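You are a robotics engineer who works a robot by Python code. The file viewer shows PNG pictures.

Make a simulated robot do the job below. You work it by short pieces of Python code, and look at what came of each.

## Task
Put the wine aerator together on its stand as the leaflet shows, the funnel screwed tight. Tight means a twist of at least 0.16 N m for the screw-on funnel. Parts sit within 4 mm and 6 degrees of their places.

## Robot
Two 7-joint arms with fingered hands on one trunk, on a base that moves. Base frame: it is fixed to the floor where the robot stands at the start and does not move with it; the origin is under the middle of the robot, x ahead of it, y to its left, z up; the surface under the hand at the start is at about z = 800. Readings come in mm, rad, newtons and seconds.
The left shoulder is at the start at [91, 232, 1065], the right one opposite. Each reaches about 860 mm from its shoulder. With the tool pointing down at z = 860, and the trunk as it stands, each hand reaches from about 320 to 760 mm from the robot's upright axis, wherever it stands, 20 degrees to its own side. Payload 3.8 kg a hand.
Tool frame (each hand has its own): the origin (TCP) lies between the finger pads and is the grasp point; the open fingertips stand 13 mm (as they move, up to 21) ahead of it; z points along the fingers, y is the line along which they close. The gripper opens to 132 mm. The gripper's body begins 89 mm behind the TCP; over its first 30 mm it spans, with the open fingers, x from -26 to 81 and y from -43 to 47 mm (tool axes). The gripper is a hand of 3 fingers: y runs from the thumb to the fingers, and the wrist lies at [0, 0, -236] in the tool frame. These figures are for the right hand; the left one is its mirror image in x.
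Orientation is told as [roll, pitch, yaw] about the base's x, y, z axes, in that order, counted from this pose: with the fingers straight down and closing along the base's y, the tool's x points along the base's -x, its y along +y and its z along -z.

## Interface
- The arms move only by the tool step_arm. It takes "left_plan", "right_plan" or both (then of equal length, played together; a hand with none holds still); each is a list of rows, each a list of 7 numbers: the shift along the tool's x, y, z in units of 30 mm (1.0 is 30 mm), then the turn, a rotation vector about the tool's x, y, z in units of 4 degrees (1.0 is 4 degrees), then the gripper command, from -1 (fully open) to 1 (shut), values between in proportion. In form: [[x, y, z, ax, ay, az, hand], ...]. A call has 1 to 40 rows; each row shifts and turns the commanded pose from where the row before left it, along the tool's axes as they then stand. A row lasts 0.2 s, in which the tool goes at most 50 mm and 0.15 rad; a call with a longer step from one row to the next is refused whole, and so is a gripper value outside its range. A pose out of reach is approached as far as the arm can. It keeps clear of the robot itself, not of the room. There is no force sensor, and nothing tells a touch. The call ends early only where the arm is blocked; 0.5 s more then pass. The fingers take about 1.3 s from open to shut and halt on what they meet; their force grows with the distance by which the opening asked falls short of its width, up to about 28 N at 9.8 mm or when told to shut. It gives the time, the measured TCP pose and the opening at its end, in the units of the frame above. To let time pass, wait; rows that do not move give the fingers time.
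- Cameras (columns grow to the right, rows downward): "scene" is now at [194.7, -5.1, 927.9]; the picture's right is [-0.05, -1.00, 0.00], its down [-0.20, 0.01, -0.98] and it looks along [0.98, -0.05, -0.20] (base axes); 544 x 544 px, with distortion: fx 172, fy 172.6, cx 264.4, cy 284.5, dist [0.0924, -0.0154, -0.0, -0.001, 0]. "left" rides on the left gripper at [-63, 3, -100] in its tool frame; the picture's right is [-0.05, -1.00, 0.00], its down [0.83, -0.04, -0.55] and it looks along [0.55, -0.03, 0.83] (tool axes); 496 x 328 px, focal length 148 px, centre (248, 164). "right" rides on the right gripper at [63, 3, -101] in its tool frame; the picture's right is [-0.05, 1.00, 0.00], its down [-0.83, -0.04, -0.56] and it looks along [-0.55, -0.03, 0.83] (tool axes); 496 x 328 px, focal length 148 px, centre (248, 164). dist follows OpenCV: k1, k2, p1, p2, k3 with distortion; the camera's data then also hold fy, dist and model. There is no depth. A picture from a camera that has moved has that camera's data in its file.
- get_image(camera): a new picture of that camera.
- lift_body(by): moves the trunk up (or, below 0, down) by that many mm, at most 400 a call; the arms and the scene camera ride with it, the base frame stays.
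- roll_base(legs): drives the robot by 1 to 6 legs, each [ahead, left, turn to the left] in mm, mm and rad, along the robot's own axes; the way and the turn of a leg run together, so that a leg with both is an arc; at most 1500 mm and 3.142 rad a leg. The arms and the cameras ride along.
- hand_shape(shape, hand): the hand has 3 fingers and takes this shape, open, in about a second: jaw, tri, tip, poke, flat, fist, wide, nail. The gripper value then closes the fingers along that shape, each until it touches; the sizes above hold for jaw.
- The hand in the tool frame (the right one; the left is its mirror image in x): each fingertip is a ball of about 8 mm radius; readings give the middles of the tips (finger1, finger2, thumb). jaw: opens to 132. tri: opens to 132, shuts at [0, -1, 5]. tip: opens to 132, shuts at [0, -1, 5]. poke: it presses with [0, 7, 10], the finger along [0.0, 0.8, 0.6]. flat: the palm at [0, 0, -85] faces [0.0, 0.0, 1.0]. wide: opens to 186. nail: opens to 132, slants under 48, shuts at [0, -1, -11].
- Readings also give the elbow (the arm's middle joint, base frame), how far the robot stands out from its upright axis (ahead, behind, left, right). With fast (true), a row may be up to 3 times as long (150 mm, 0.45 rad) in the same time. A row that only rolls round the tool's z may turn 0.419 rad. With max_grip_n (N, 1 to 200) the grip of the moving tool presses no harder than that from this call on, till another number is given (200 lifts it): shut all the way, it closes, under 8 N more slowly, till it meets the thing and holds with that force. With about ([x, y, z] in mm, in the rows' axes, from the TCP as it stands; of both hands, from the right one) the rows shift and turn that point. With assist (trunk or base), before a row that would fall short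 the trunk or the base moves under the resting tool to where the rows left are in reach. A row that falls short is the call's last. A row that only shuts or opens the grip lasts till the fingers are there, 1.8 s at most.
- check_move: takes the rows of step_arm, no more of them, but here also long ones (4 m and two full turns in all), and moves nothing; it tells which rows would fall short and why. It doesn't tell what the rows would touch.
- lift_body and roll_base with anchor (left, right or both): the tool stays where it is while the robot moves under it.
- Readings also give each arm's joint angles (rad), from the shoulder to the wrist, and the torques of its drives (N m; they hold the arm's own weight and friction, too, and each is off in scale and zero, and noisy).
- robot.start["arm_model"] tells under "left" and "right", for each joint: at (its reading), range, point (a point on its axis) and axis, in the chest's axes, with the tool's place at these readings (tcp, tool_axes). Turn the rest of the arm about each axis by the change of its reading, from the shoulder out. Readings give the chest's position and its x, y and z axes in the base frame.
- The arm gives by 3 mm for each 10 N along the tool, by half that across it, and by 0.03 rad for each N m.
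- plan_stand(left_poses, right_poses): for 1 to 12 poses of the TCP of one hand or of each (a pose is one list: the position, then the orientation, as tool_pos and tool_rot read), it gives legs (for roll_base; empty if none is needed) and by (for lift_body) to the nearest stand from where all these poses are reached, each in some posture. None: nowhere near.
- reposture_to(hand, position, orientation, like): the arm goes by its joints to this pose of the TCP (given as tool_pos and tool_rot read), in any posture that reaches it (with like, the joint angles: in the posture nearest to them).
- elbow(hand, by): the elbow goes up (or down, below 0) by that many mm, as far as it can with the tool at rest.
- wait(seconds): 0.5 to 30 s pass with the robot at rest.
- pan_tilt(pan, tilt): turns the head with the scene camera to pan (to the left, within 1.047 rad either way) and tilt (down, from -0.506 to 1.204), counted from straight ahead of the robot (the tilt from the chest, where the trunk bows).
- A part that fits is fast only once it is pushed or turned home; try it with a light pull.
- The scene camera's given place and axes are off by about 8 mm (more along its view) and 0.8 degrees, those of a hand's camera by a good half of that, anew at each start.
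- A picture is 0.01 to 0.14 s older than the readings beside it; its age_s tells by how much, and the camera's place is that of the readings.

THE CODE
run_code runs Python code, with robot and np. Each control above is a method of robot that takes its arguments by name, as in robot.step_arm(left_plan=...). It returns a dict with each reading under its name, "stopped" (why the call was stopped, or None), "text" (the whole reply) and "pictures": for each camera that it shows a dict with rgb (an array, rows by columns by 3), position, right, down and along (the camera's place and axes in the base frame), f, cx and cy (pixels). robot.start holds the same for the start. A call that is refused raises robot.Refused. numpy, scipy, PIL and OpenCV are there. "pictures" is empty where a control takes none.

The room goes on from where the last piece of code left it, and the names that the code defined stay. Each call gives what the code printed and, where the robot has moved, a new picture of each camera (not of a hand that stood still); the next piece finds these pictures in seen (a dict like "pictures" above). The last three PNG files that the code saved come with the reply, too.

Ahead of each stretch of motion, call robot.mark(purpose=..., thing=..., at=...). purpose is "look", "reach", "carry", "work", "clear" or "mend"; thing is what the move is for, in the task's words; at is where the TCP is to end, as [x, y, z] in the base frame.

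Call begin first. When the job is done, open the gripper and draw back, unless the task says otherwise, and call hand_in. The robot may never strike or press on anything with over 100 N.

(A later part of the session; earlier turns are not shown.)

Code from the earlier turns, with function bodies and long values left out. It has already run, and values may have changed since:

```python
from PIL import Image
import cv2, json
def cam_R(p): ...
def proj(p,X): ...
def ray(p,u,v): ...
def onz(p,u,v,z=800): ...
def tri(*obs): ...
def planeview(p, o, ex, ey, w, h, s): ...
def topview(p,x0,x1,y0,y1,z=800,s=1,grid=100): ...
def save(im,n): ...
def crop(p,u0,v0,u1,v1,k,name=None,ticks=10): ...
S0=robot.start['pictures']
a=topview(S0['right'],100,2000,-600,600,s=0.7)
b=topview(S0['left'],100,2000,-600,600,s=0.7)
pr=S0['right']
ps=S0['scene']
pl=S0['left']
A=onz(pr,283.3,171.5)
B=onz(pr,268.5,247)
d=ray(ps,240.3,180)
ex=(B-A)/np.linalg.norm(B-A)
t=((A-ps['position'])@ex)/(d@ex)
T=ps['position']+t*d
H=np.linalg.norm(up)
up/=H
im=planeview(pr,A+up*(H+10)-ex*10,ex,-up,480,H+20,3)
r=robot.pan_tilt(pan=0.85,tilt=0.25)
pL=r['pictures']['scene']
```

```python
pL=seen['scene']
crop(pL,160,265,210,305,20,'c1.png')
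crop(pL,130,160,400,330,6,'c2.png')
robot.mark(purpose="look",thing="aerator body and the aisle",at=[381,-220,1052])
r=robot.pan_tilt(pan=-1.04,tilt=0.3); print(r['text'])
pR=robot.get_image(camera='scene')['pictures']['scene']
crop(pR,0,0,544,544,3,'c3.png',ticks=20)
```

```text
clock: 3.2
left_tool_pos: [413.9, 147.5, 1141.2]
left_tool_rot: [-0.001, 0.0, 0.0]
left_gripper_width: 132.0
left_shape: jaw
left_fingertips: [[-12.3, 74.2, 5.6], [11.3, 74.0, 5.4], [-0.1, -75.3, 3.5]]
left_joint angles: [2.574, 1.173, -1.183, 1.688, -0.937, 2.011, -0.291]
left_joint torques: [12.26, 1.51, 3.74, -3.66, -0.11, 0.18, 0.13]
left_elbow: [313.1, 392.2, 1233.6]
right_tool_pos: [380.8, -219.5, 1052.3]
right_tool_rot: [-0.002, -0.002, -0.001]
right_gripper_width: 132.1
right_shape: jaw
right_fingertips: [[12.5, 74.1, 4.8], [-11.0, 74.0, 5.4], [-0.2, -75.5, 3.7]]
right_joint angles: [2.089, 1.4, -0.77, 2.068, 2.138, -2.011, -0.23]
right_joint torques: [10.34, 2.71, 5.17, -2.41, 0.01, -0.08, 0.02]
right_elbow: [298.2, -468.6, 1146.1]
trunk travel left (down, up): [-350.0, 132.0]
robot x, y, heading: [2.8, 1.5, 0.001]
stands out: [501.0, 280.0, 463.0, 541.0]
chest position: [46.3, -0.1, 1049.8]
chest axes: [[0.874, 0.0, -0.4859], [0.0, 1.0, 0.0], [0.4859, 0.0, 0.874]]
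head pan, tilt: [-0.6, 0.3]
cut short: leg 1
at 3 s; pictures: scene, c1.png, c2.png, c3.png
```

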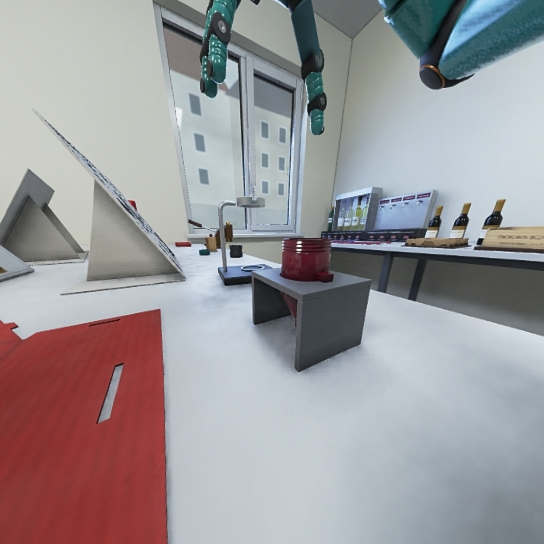

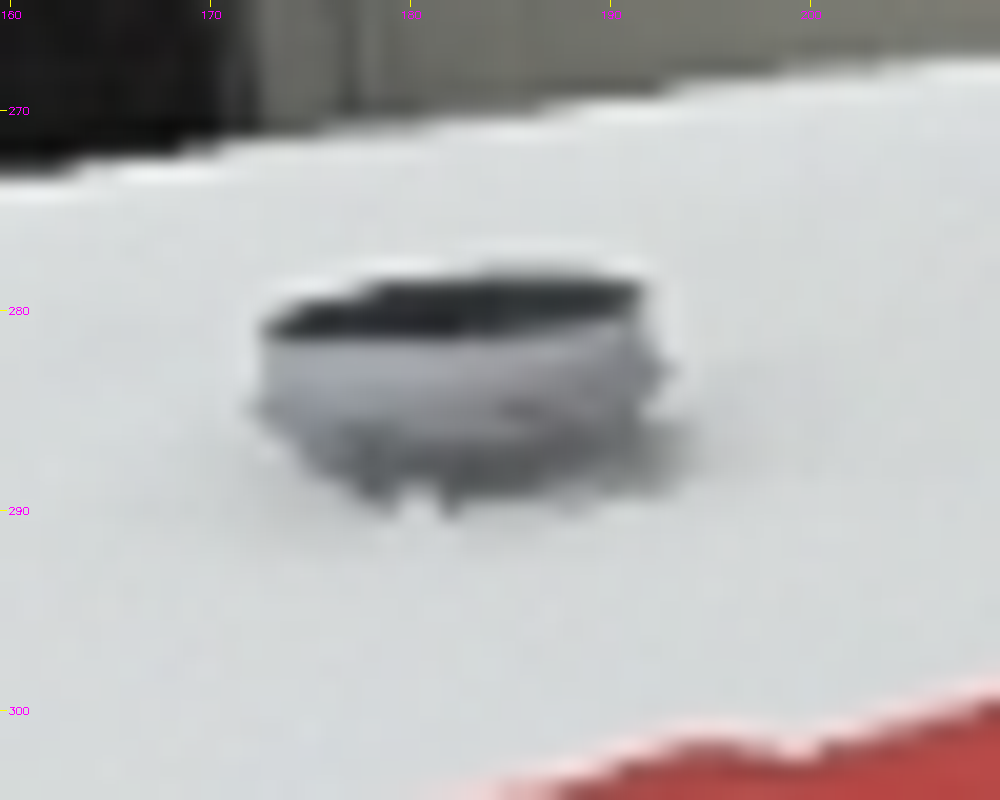

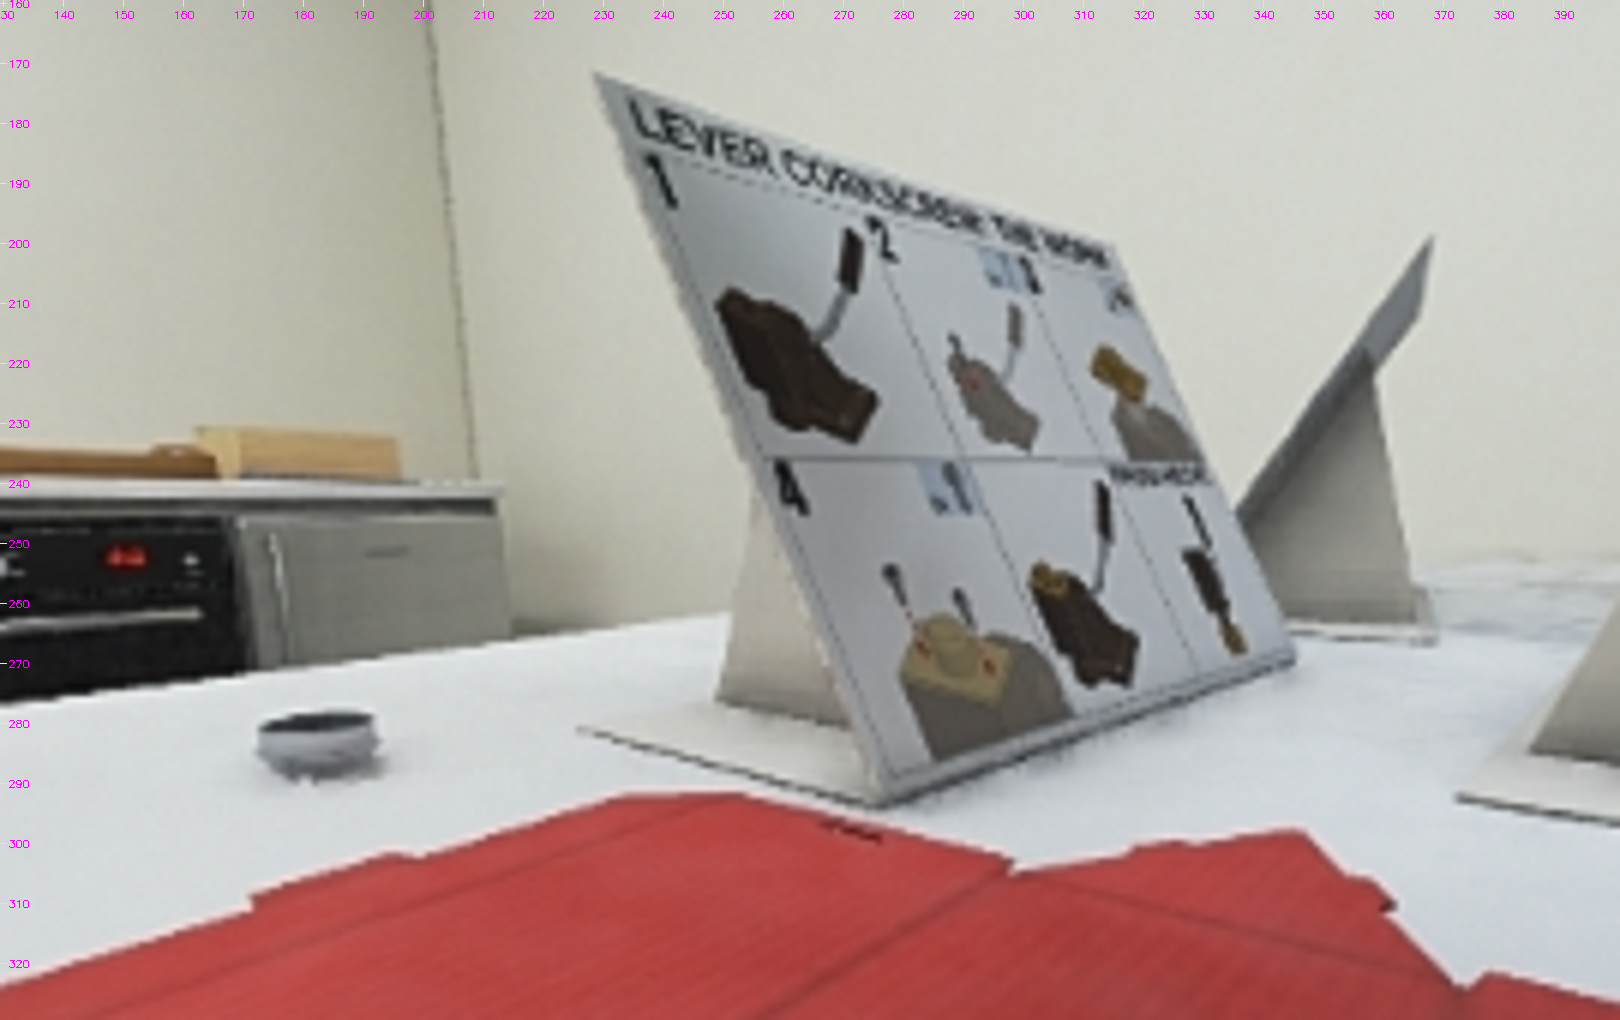

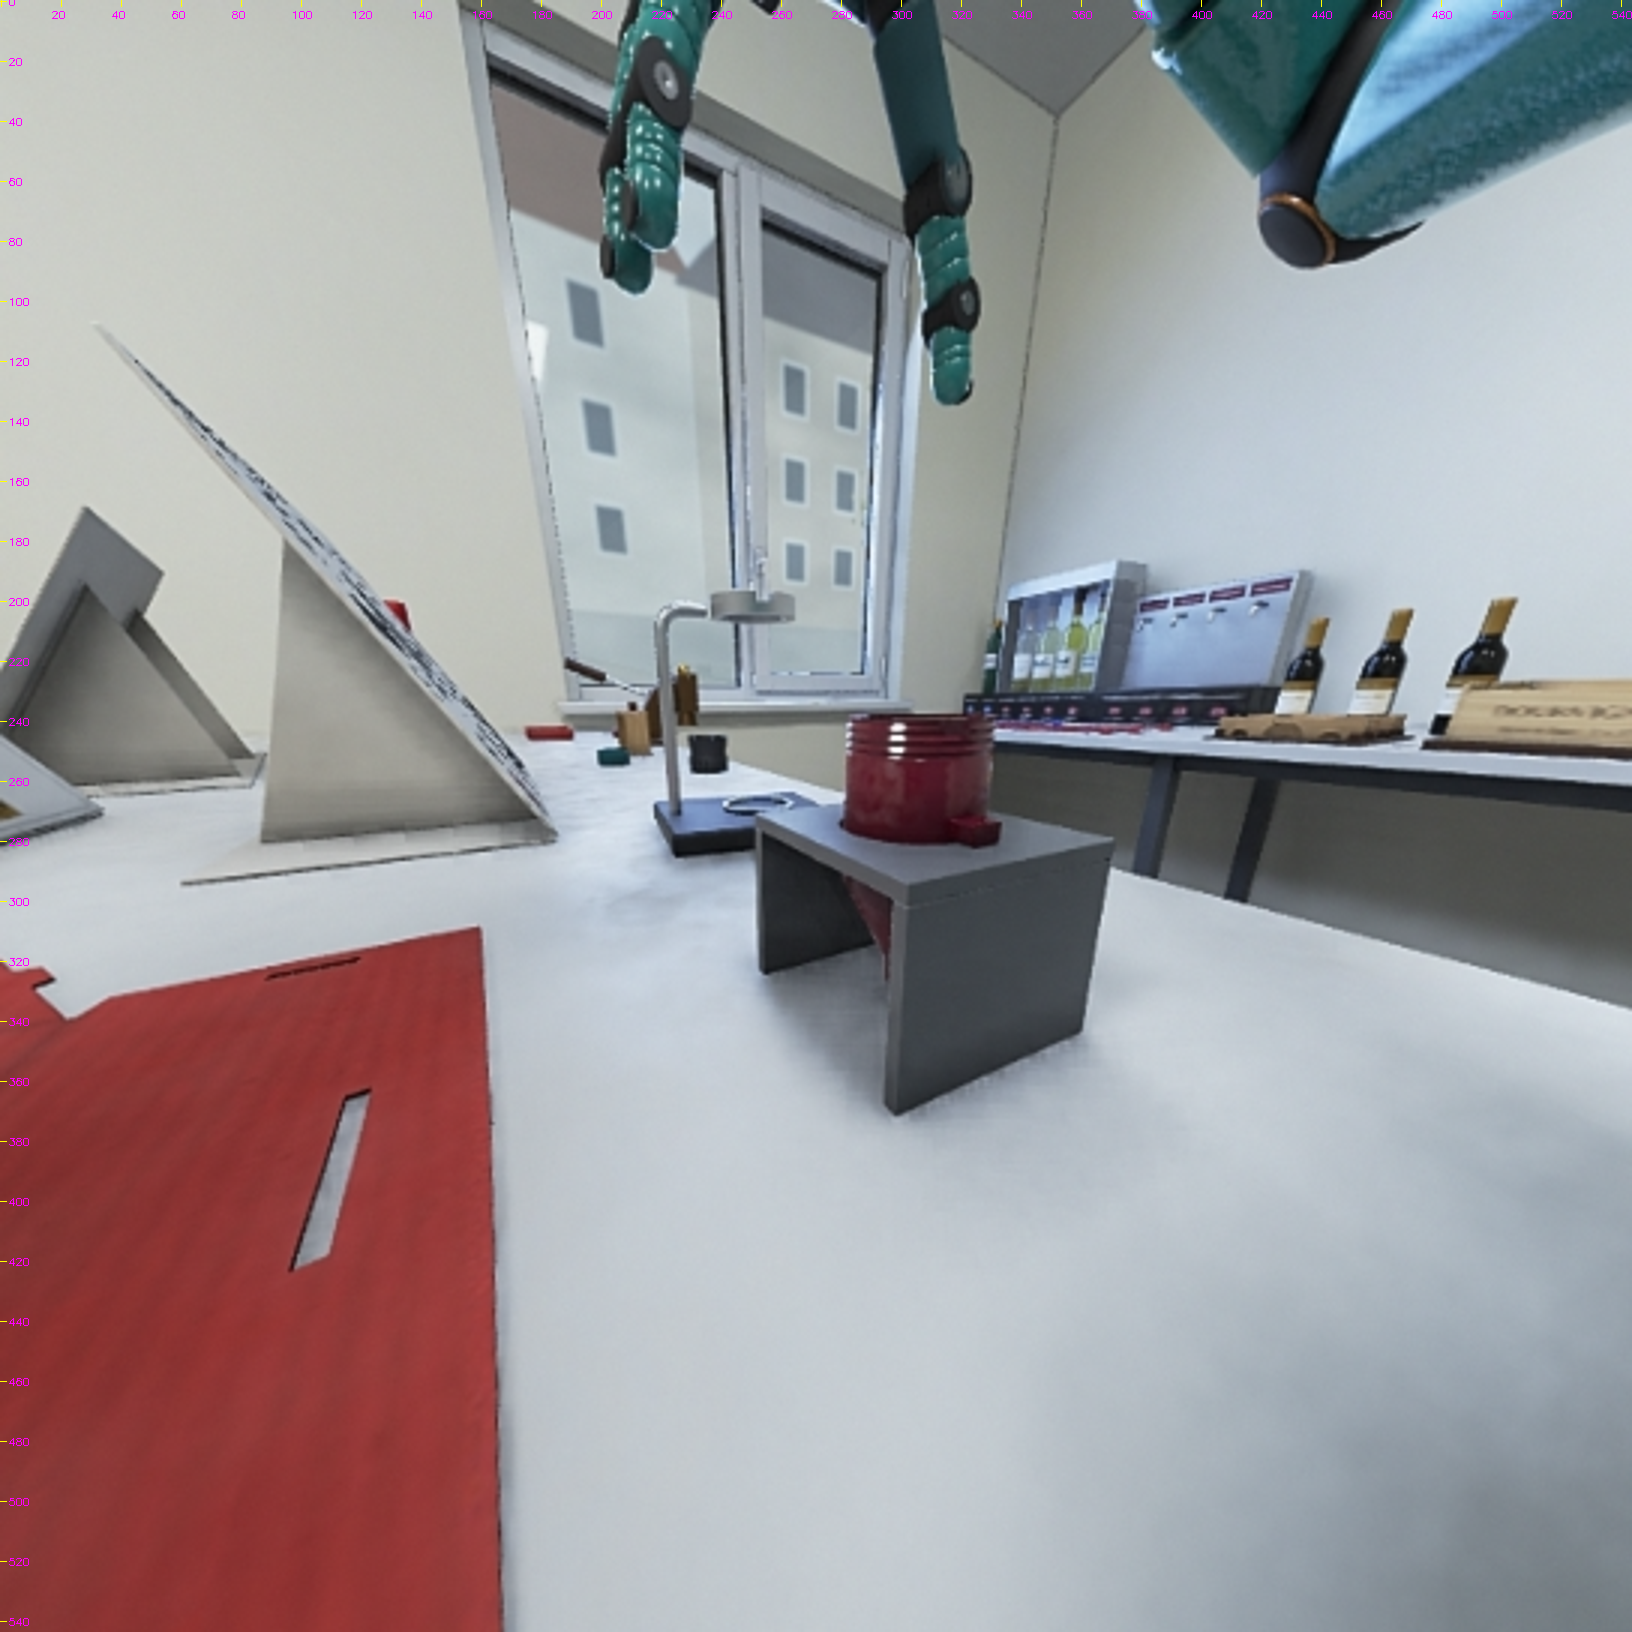

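```python
print(r['stopped'])
for p in (pL,pR): print(p['position'],p['along'],p['right'])
# side table legs / edges
print('floor under side table leg', onz(pr,100,132,0), onz(pr,40,130,0))
print('side table near edge', [onz(pR,u,v,800).round() for u,v in [(335,247),(440,252),(540,256)]])
print('table right edge', [onz(pr,u,v).round() for u,v in [(128,0),(160,120),(190,220),(207,274)]])
print('table corners', [onz(pl,u,v).round() for u,v in [(75,147),(381,185),(6,20),(470,70)]])
print('sieve', tri((pL,182.5,283),(pl,132.5,91.5)))
print('rack corners', [onz(pR,u,v).round() for u,v in [(298.5,371),(360.5,342.5),(254,324)]])
a=topview(pr,-500,2200,-2200,200,z=0,s=0.35,grid=200); b=topview(pl,-1500,1200,-1500,1800,z=0,s=0.35,grid=200)
save(np.hstack([a,b]),'top.png')
```

```text
None
[176.8  58.3 923.2] [ 0.8     0.5463 -0.2481] [ 0.5639 -0.8258  0.    ]
[176.7 -58.4 918.2] [ 0.7888 -0.5392 -0.295 ] [-0.5644 -0.8255  0.    ]
floor under side table leg [  714.18781147 -1449.52658792     0.        ] [  672.88525826 -1925.81565029     0.        ]
side table near edge [array([  973., -1237.,   800.]), array([  450., -1320.,   800.]), array([  190., -1393.,   800.])]
table right edge [array([ 220., -409.,  800.]), array([ 417., -432.,  800.]), array([ 802., -464.,  800.]), array([1299., -501.,  800.])]
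table corners [array([221., 713., 800.]), array([ 109., -394.,  800.]), array([530., 679., 800.]), array([ 494., -407.,  800.])]
sieve (array([402.76533714, 445.40821994, 822.17372319]), [array([1.1, 0.4]), array([-0.5,  0.7])])
rack corners [array([ 264., -154.,  800.]), array([ 256., -240.,  800.]), array([ 354., -163.,  800.])]
at 3 s; pictures: top.png
```

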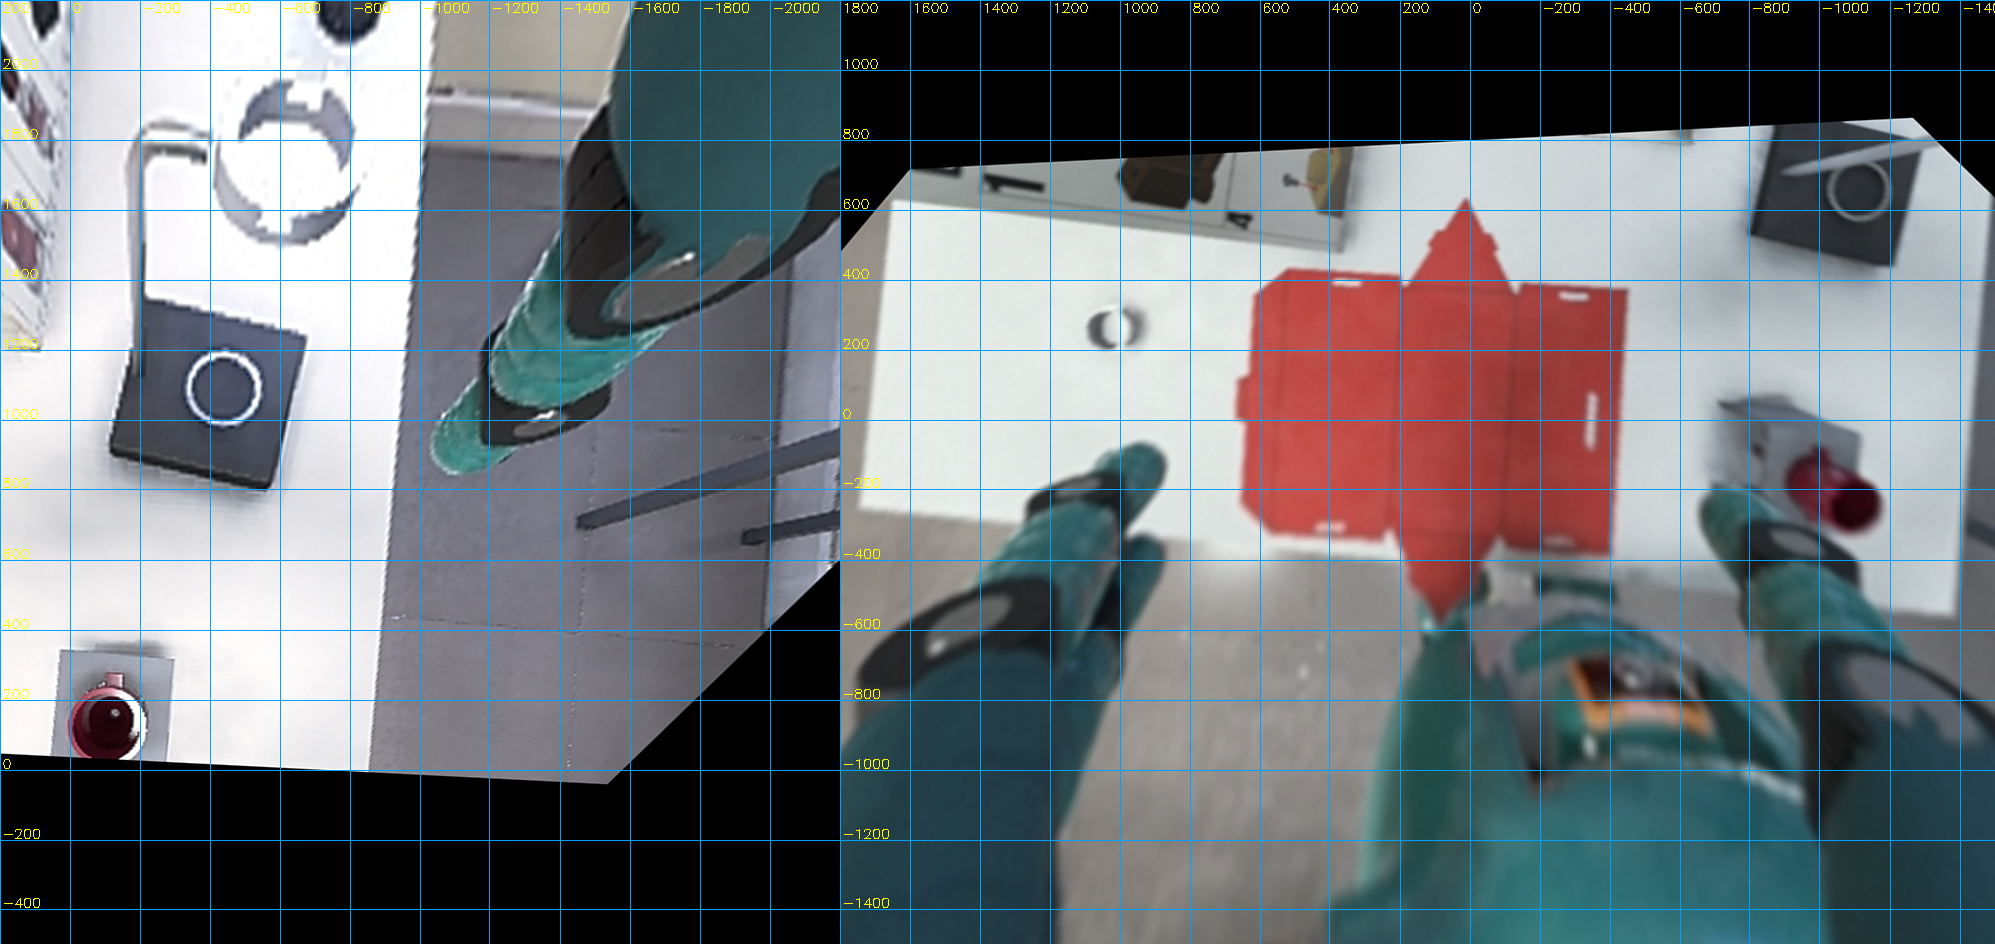

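```python
robot.mark(purpose="look",thing="leaflet and parts of the wine aerator",at=[381,-220,1184])
r=robot.lift_body(by=130); print(r['text'])
r=robot.pan_tilt(pan=0.0,tilt=0.35)
def pics(*c): return [robot.get_image(camera=k)['pictures'][k] for k in c]
s1,r1,l1=pics('scene','right','left')
print(s1['position'],s1['along'])
crop(s1,0,100,544,460,3,'c1.png',ticks=20); crop(r1,0,0,496,328,3,'c2.png',ticks=20); crop(l1,0,0,496,328,3,'c3.png',ticks=20)
```

```text
clock: 5.4
left_tool_pos: [415.7, 148.9, 1269.2]
left_tool_rot: [-0.003, 0.003, 0.0]
left_gripper_width: 132.0
left_shape: jaw
left_fingertips: [[-12.3, 74.2, 5.6], [11.3, 74.0, 5.4], [-0.1, -75.3, 3.5]]
left_joint angles: [2.091, 1.0, -1.136, 1.475, -1.08, 2.005, -0.478]
left_joint torques: [14.51, 4.05, 4.24, -3.07, -0.06, 0.25, 0.16]
left_elbow: [268.9, 371.6, 1367.7]
right_tool_pos: [381.8, -219.8, 1180.3]
right_tool_rot: [-0.002, 0.001, -0.001]
right_gripper_width: 132.1
right_shape: jaw
right_fingertips: [[12.5, 74.1, 4.8], [-11.0, 74.0, 5.4], [-0.2, -75.5, 3.7]]
right_joint angles: [1.669, 1.201, -0.812, 1.869, 1.963, -2.009, -0.4]
right_joint torques: [13.28, 4.77, 6.03, -1.26, 0.16, -0.19, -0.02]
right_elbow: [253.4, -451.5, 1281.2]
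trunk travel left (down, up): [-480.0, 2.0]
robot x, y, heading: [2.9, 1.5, 0.001]
stands out: [504.0, 280.0, 442.0, 526.0]
chest position: [-15.8, 0.3, 1182.3]
chest axes: [[0.9915, 0.0, -0.1305], [0.0, 1.0, -0.0001], [0.1305, 0.0001, 0.9915]]
head pan, tilt: [-0.6, 0.3]
[2.1110e+02 1.0000e-01 1.0787e+03] [ 0.9391  0.0012 -0.3438]
at 7 s; pictures: scene, right, left, c1.png, c2.png, c3.png
```

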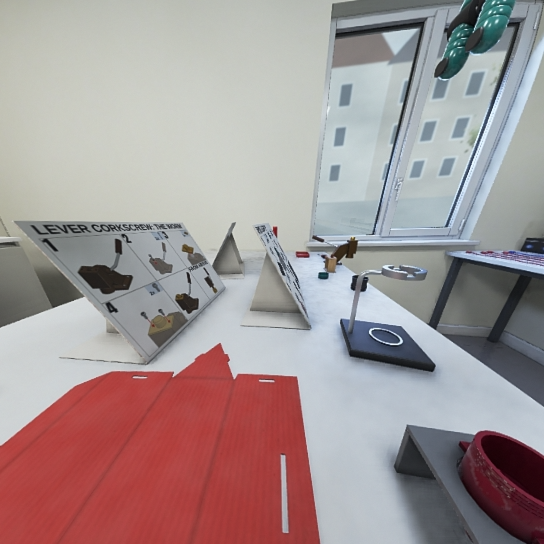

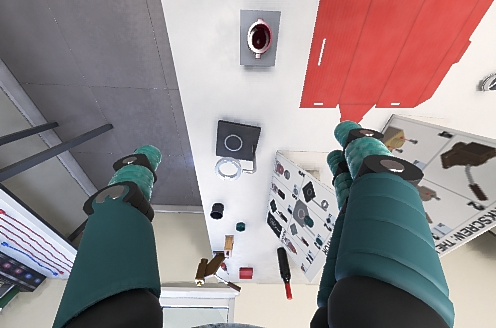

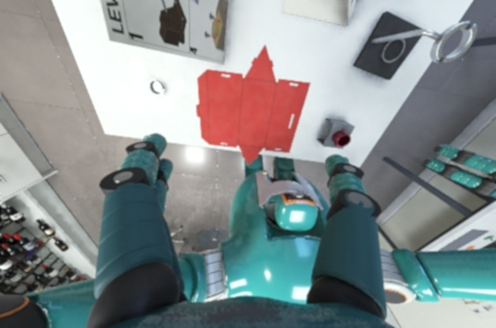

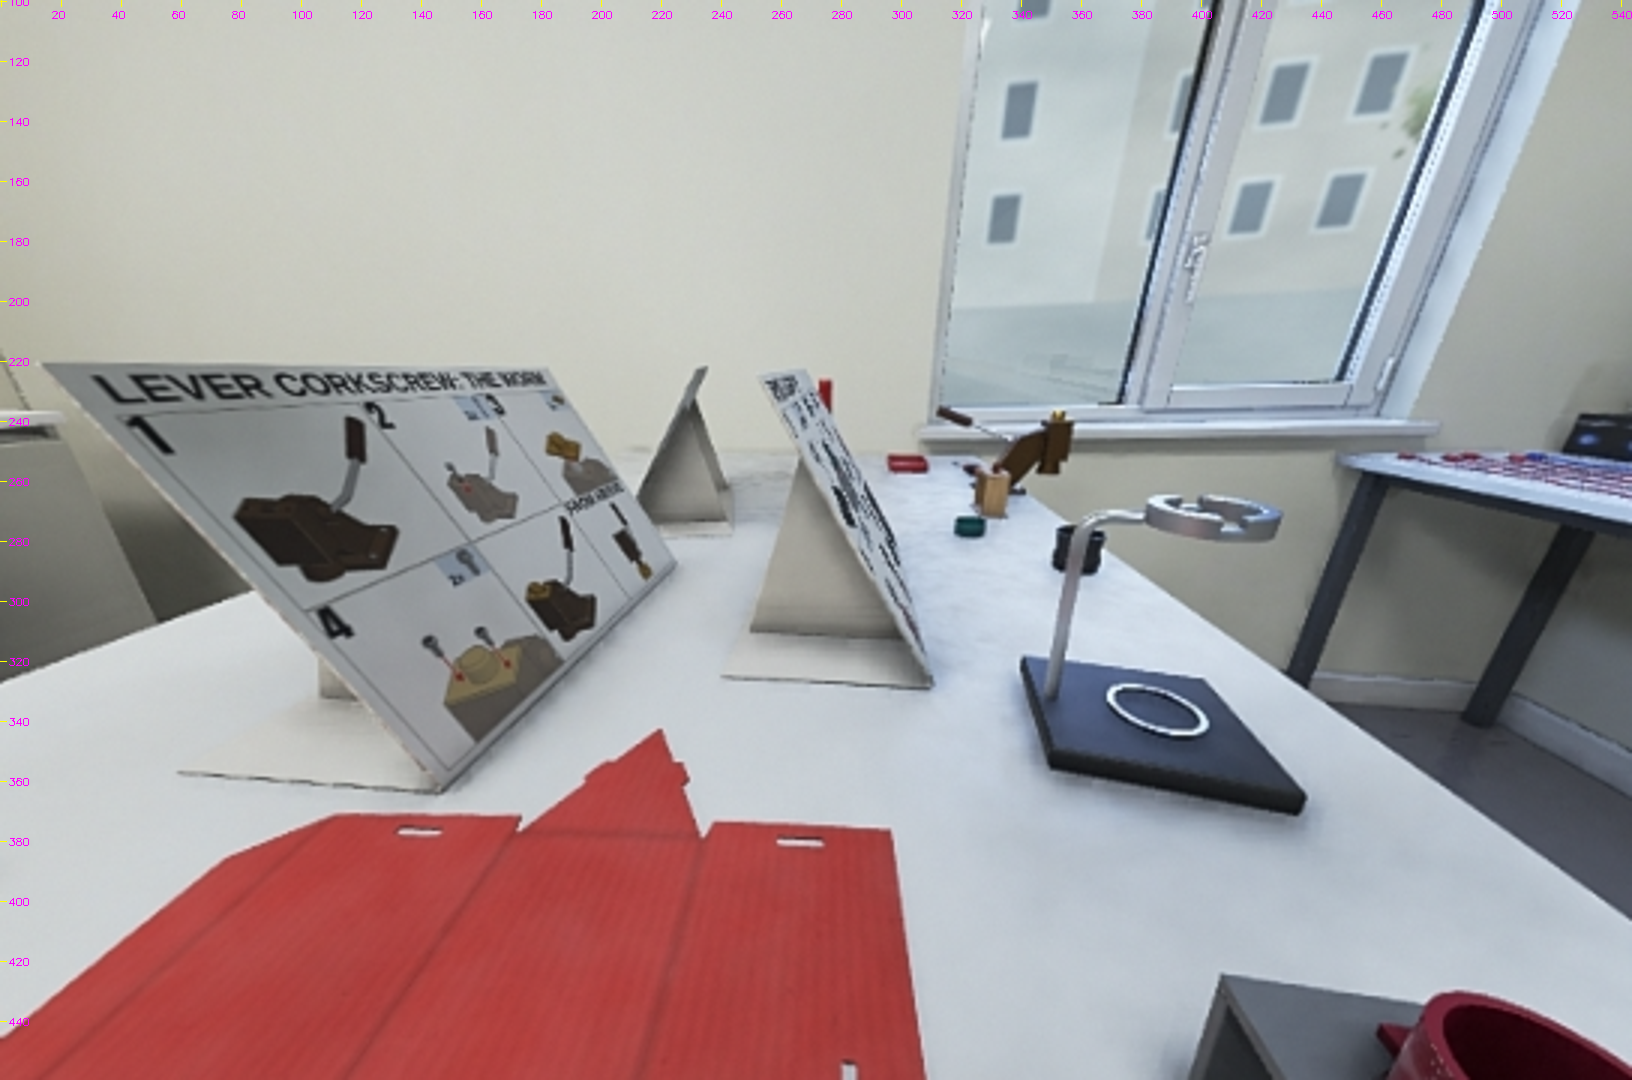

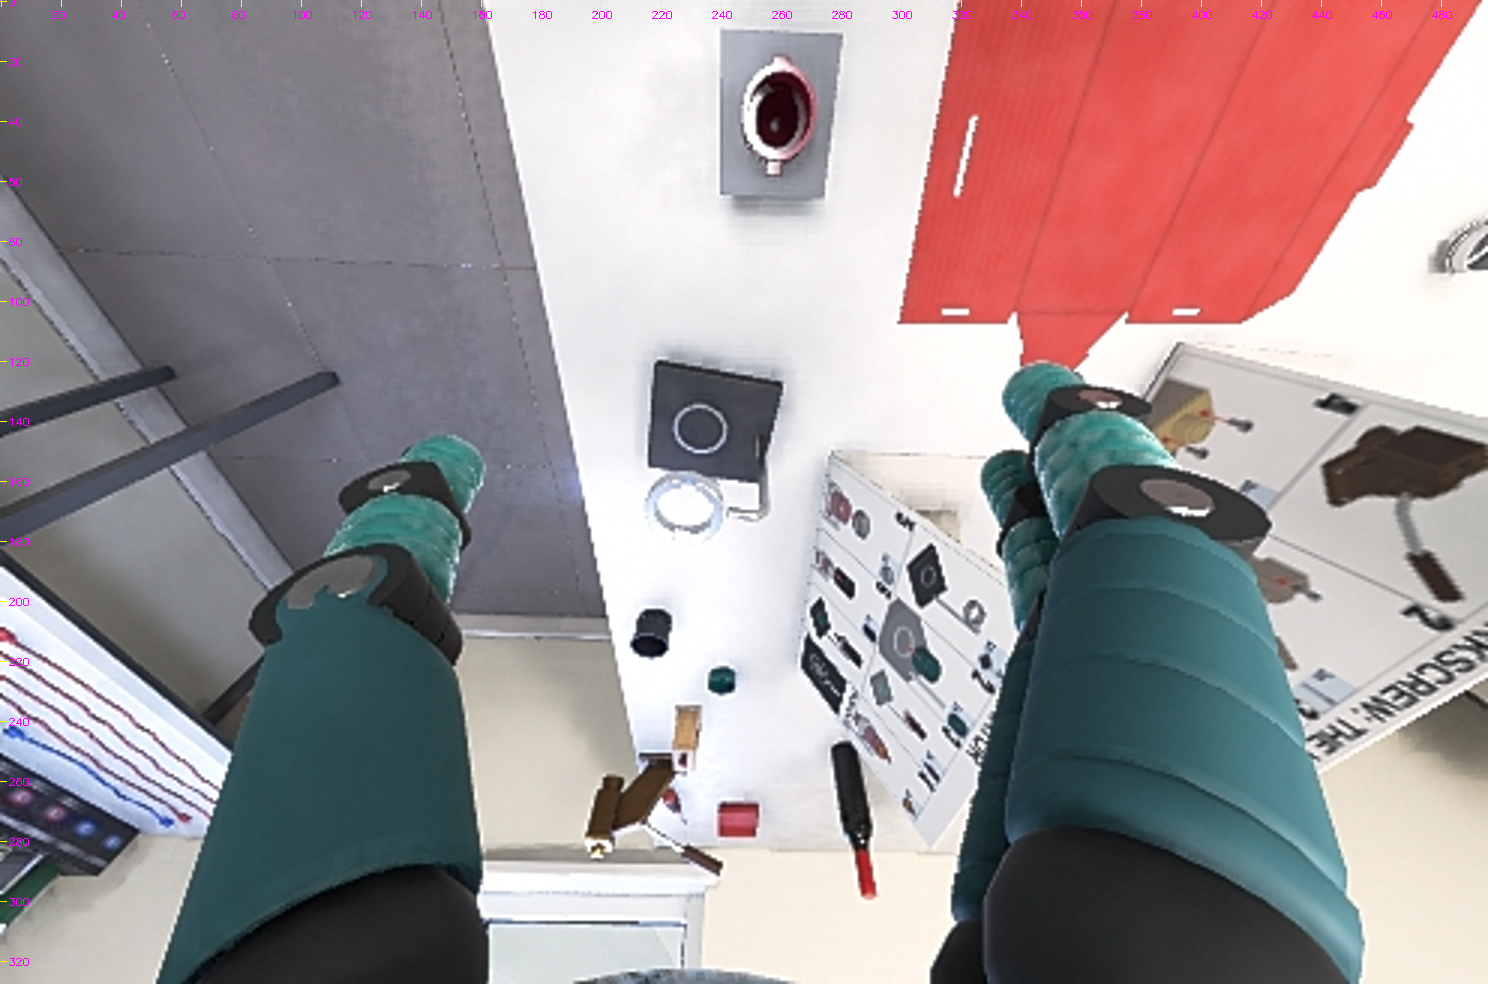

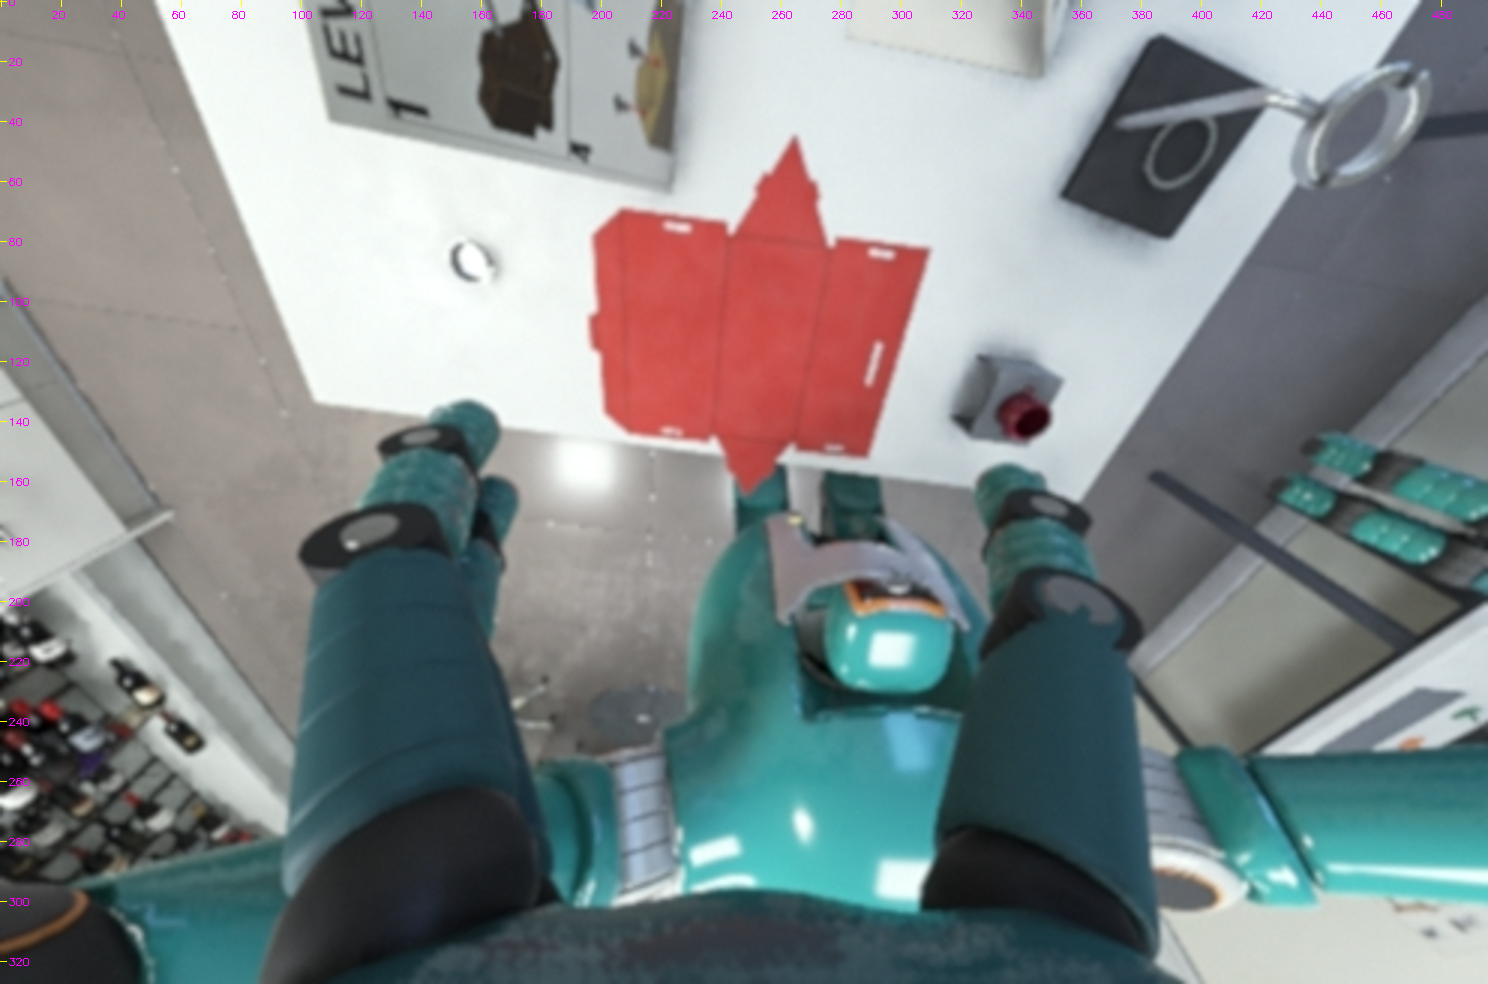

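```python
def avgpic(cam,n=6):
    ps_=[robot.get_image(camera=cam)['pictures'][cam] for i in range(n)]
    p=dict(ps_[-1]); p['rgb']=np.clip(np.mean([q['rgb'].astype(float) for q in ps_],0),0,255).astype(np.uint8); return p
r1=avgpic('right'); s1=avgpic('scene'); l1=avgpic('left')
im=planeview(r1,A+up*(H+10)-ex*10,ex,-up,480,H+30,3); save(im,'leaf.png')
crop(r1,470,60,496,100,25,'c1.png')
crop(r1,190,195,300,305,12,'c2.png')
```

```text
at 7 s; pictures: leaf.png, c1.png, c2.png
```

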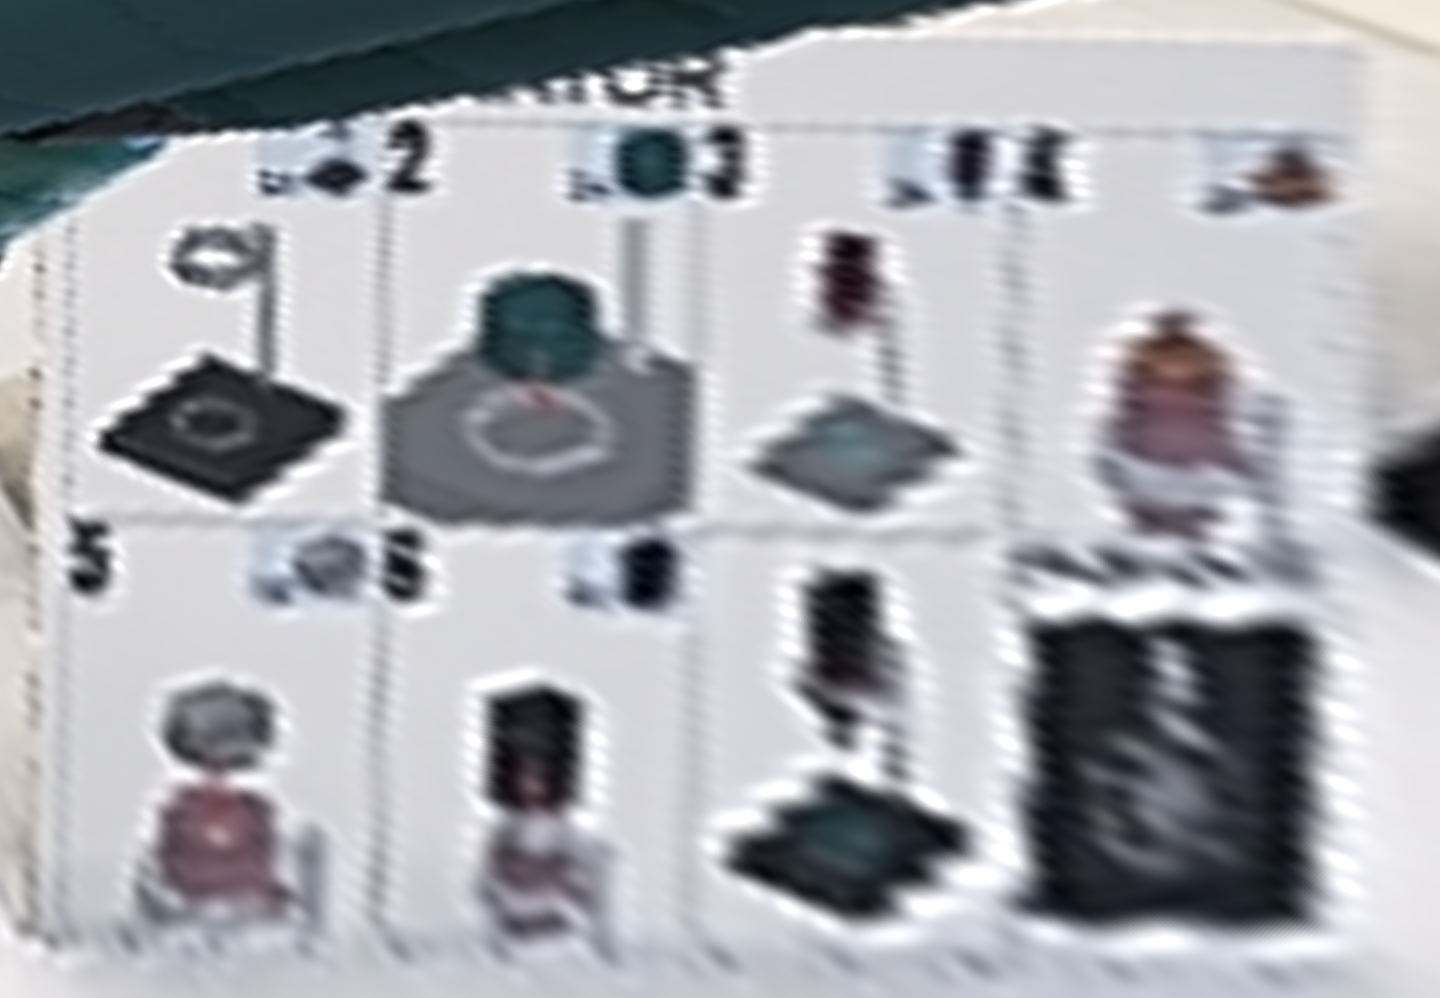

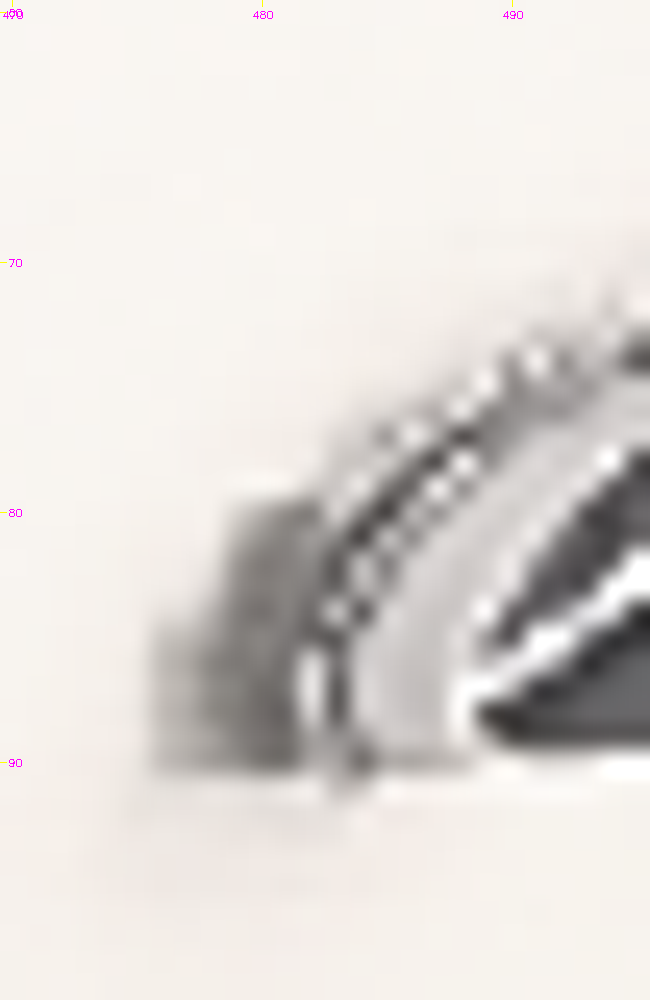

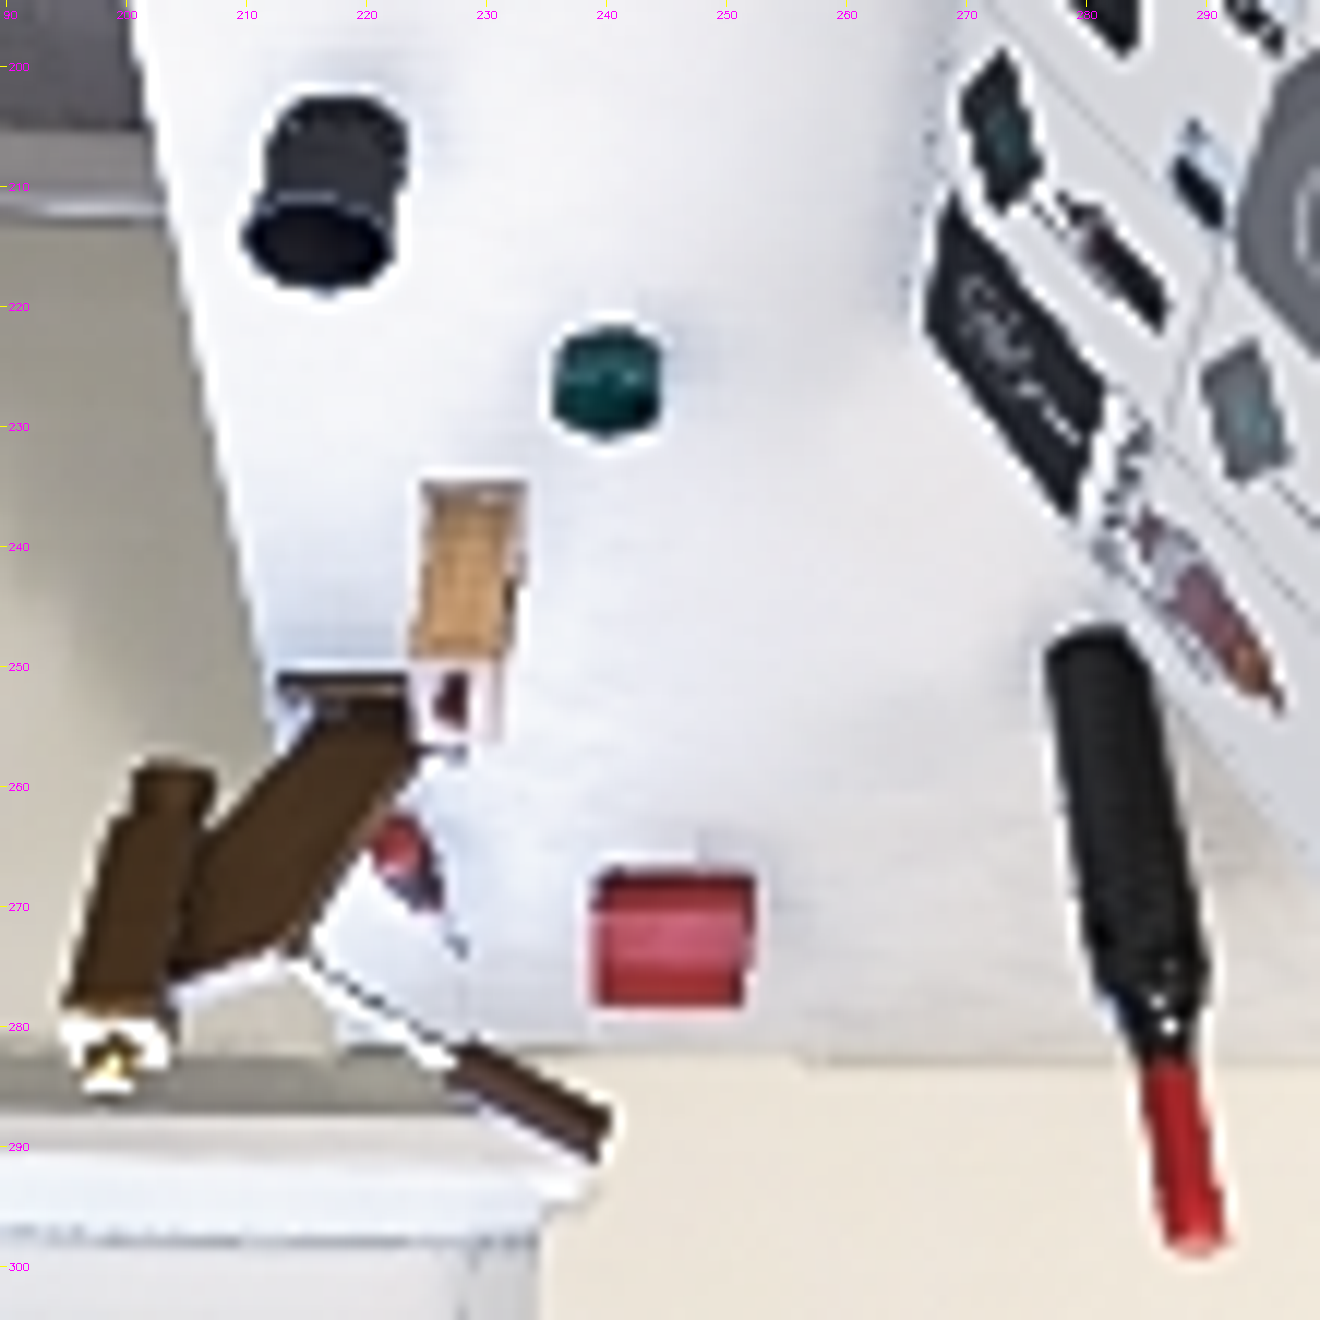

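```python
a=crop(s1,305,230,365,295,12); b=crop(pR,185,210,245,275,12); c=crop(ps,300,225,360,290,12)
save(np.hstack([a,b,c]),'c1.png')
crop(l1,380,170,496,328,8,'c2.png')
crop(pL,0,200,230,300,7,'c3.png')
```

```text
at 7 s; pictures: c2.png, c3.png
```

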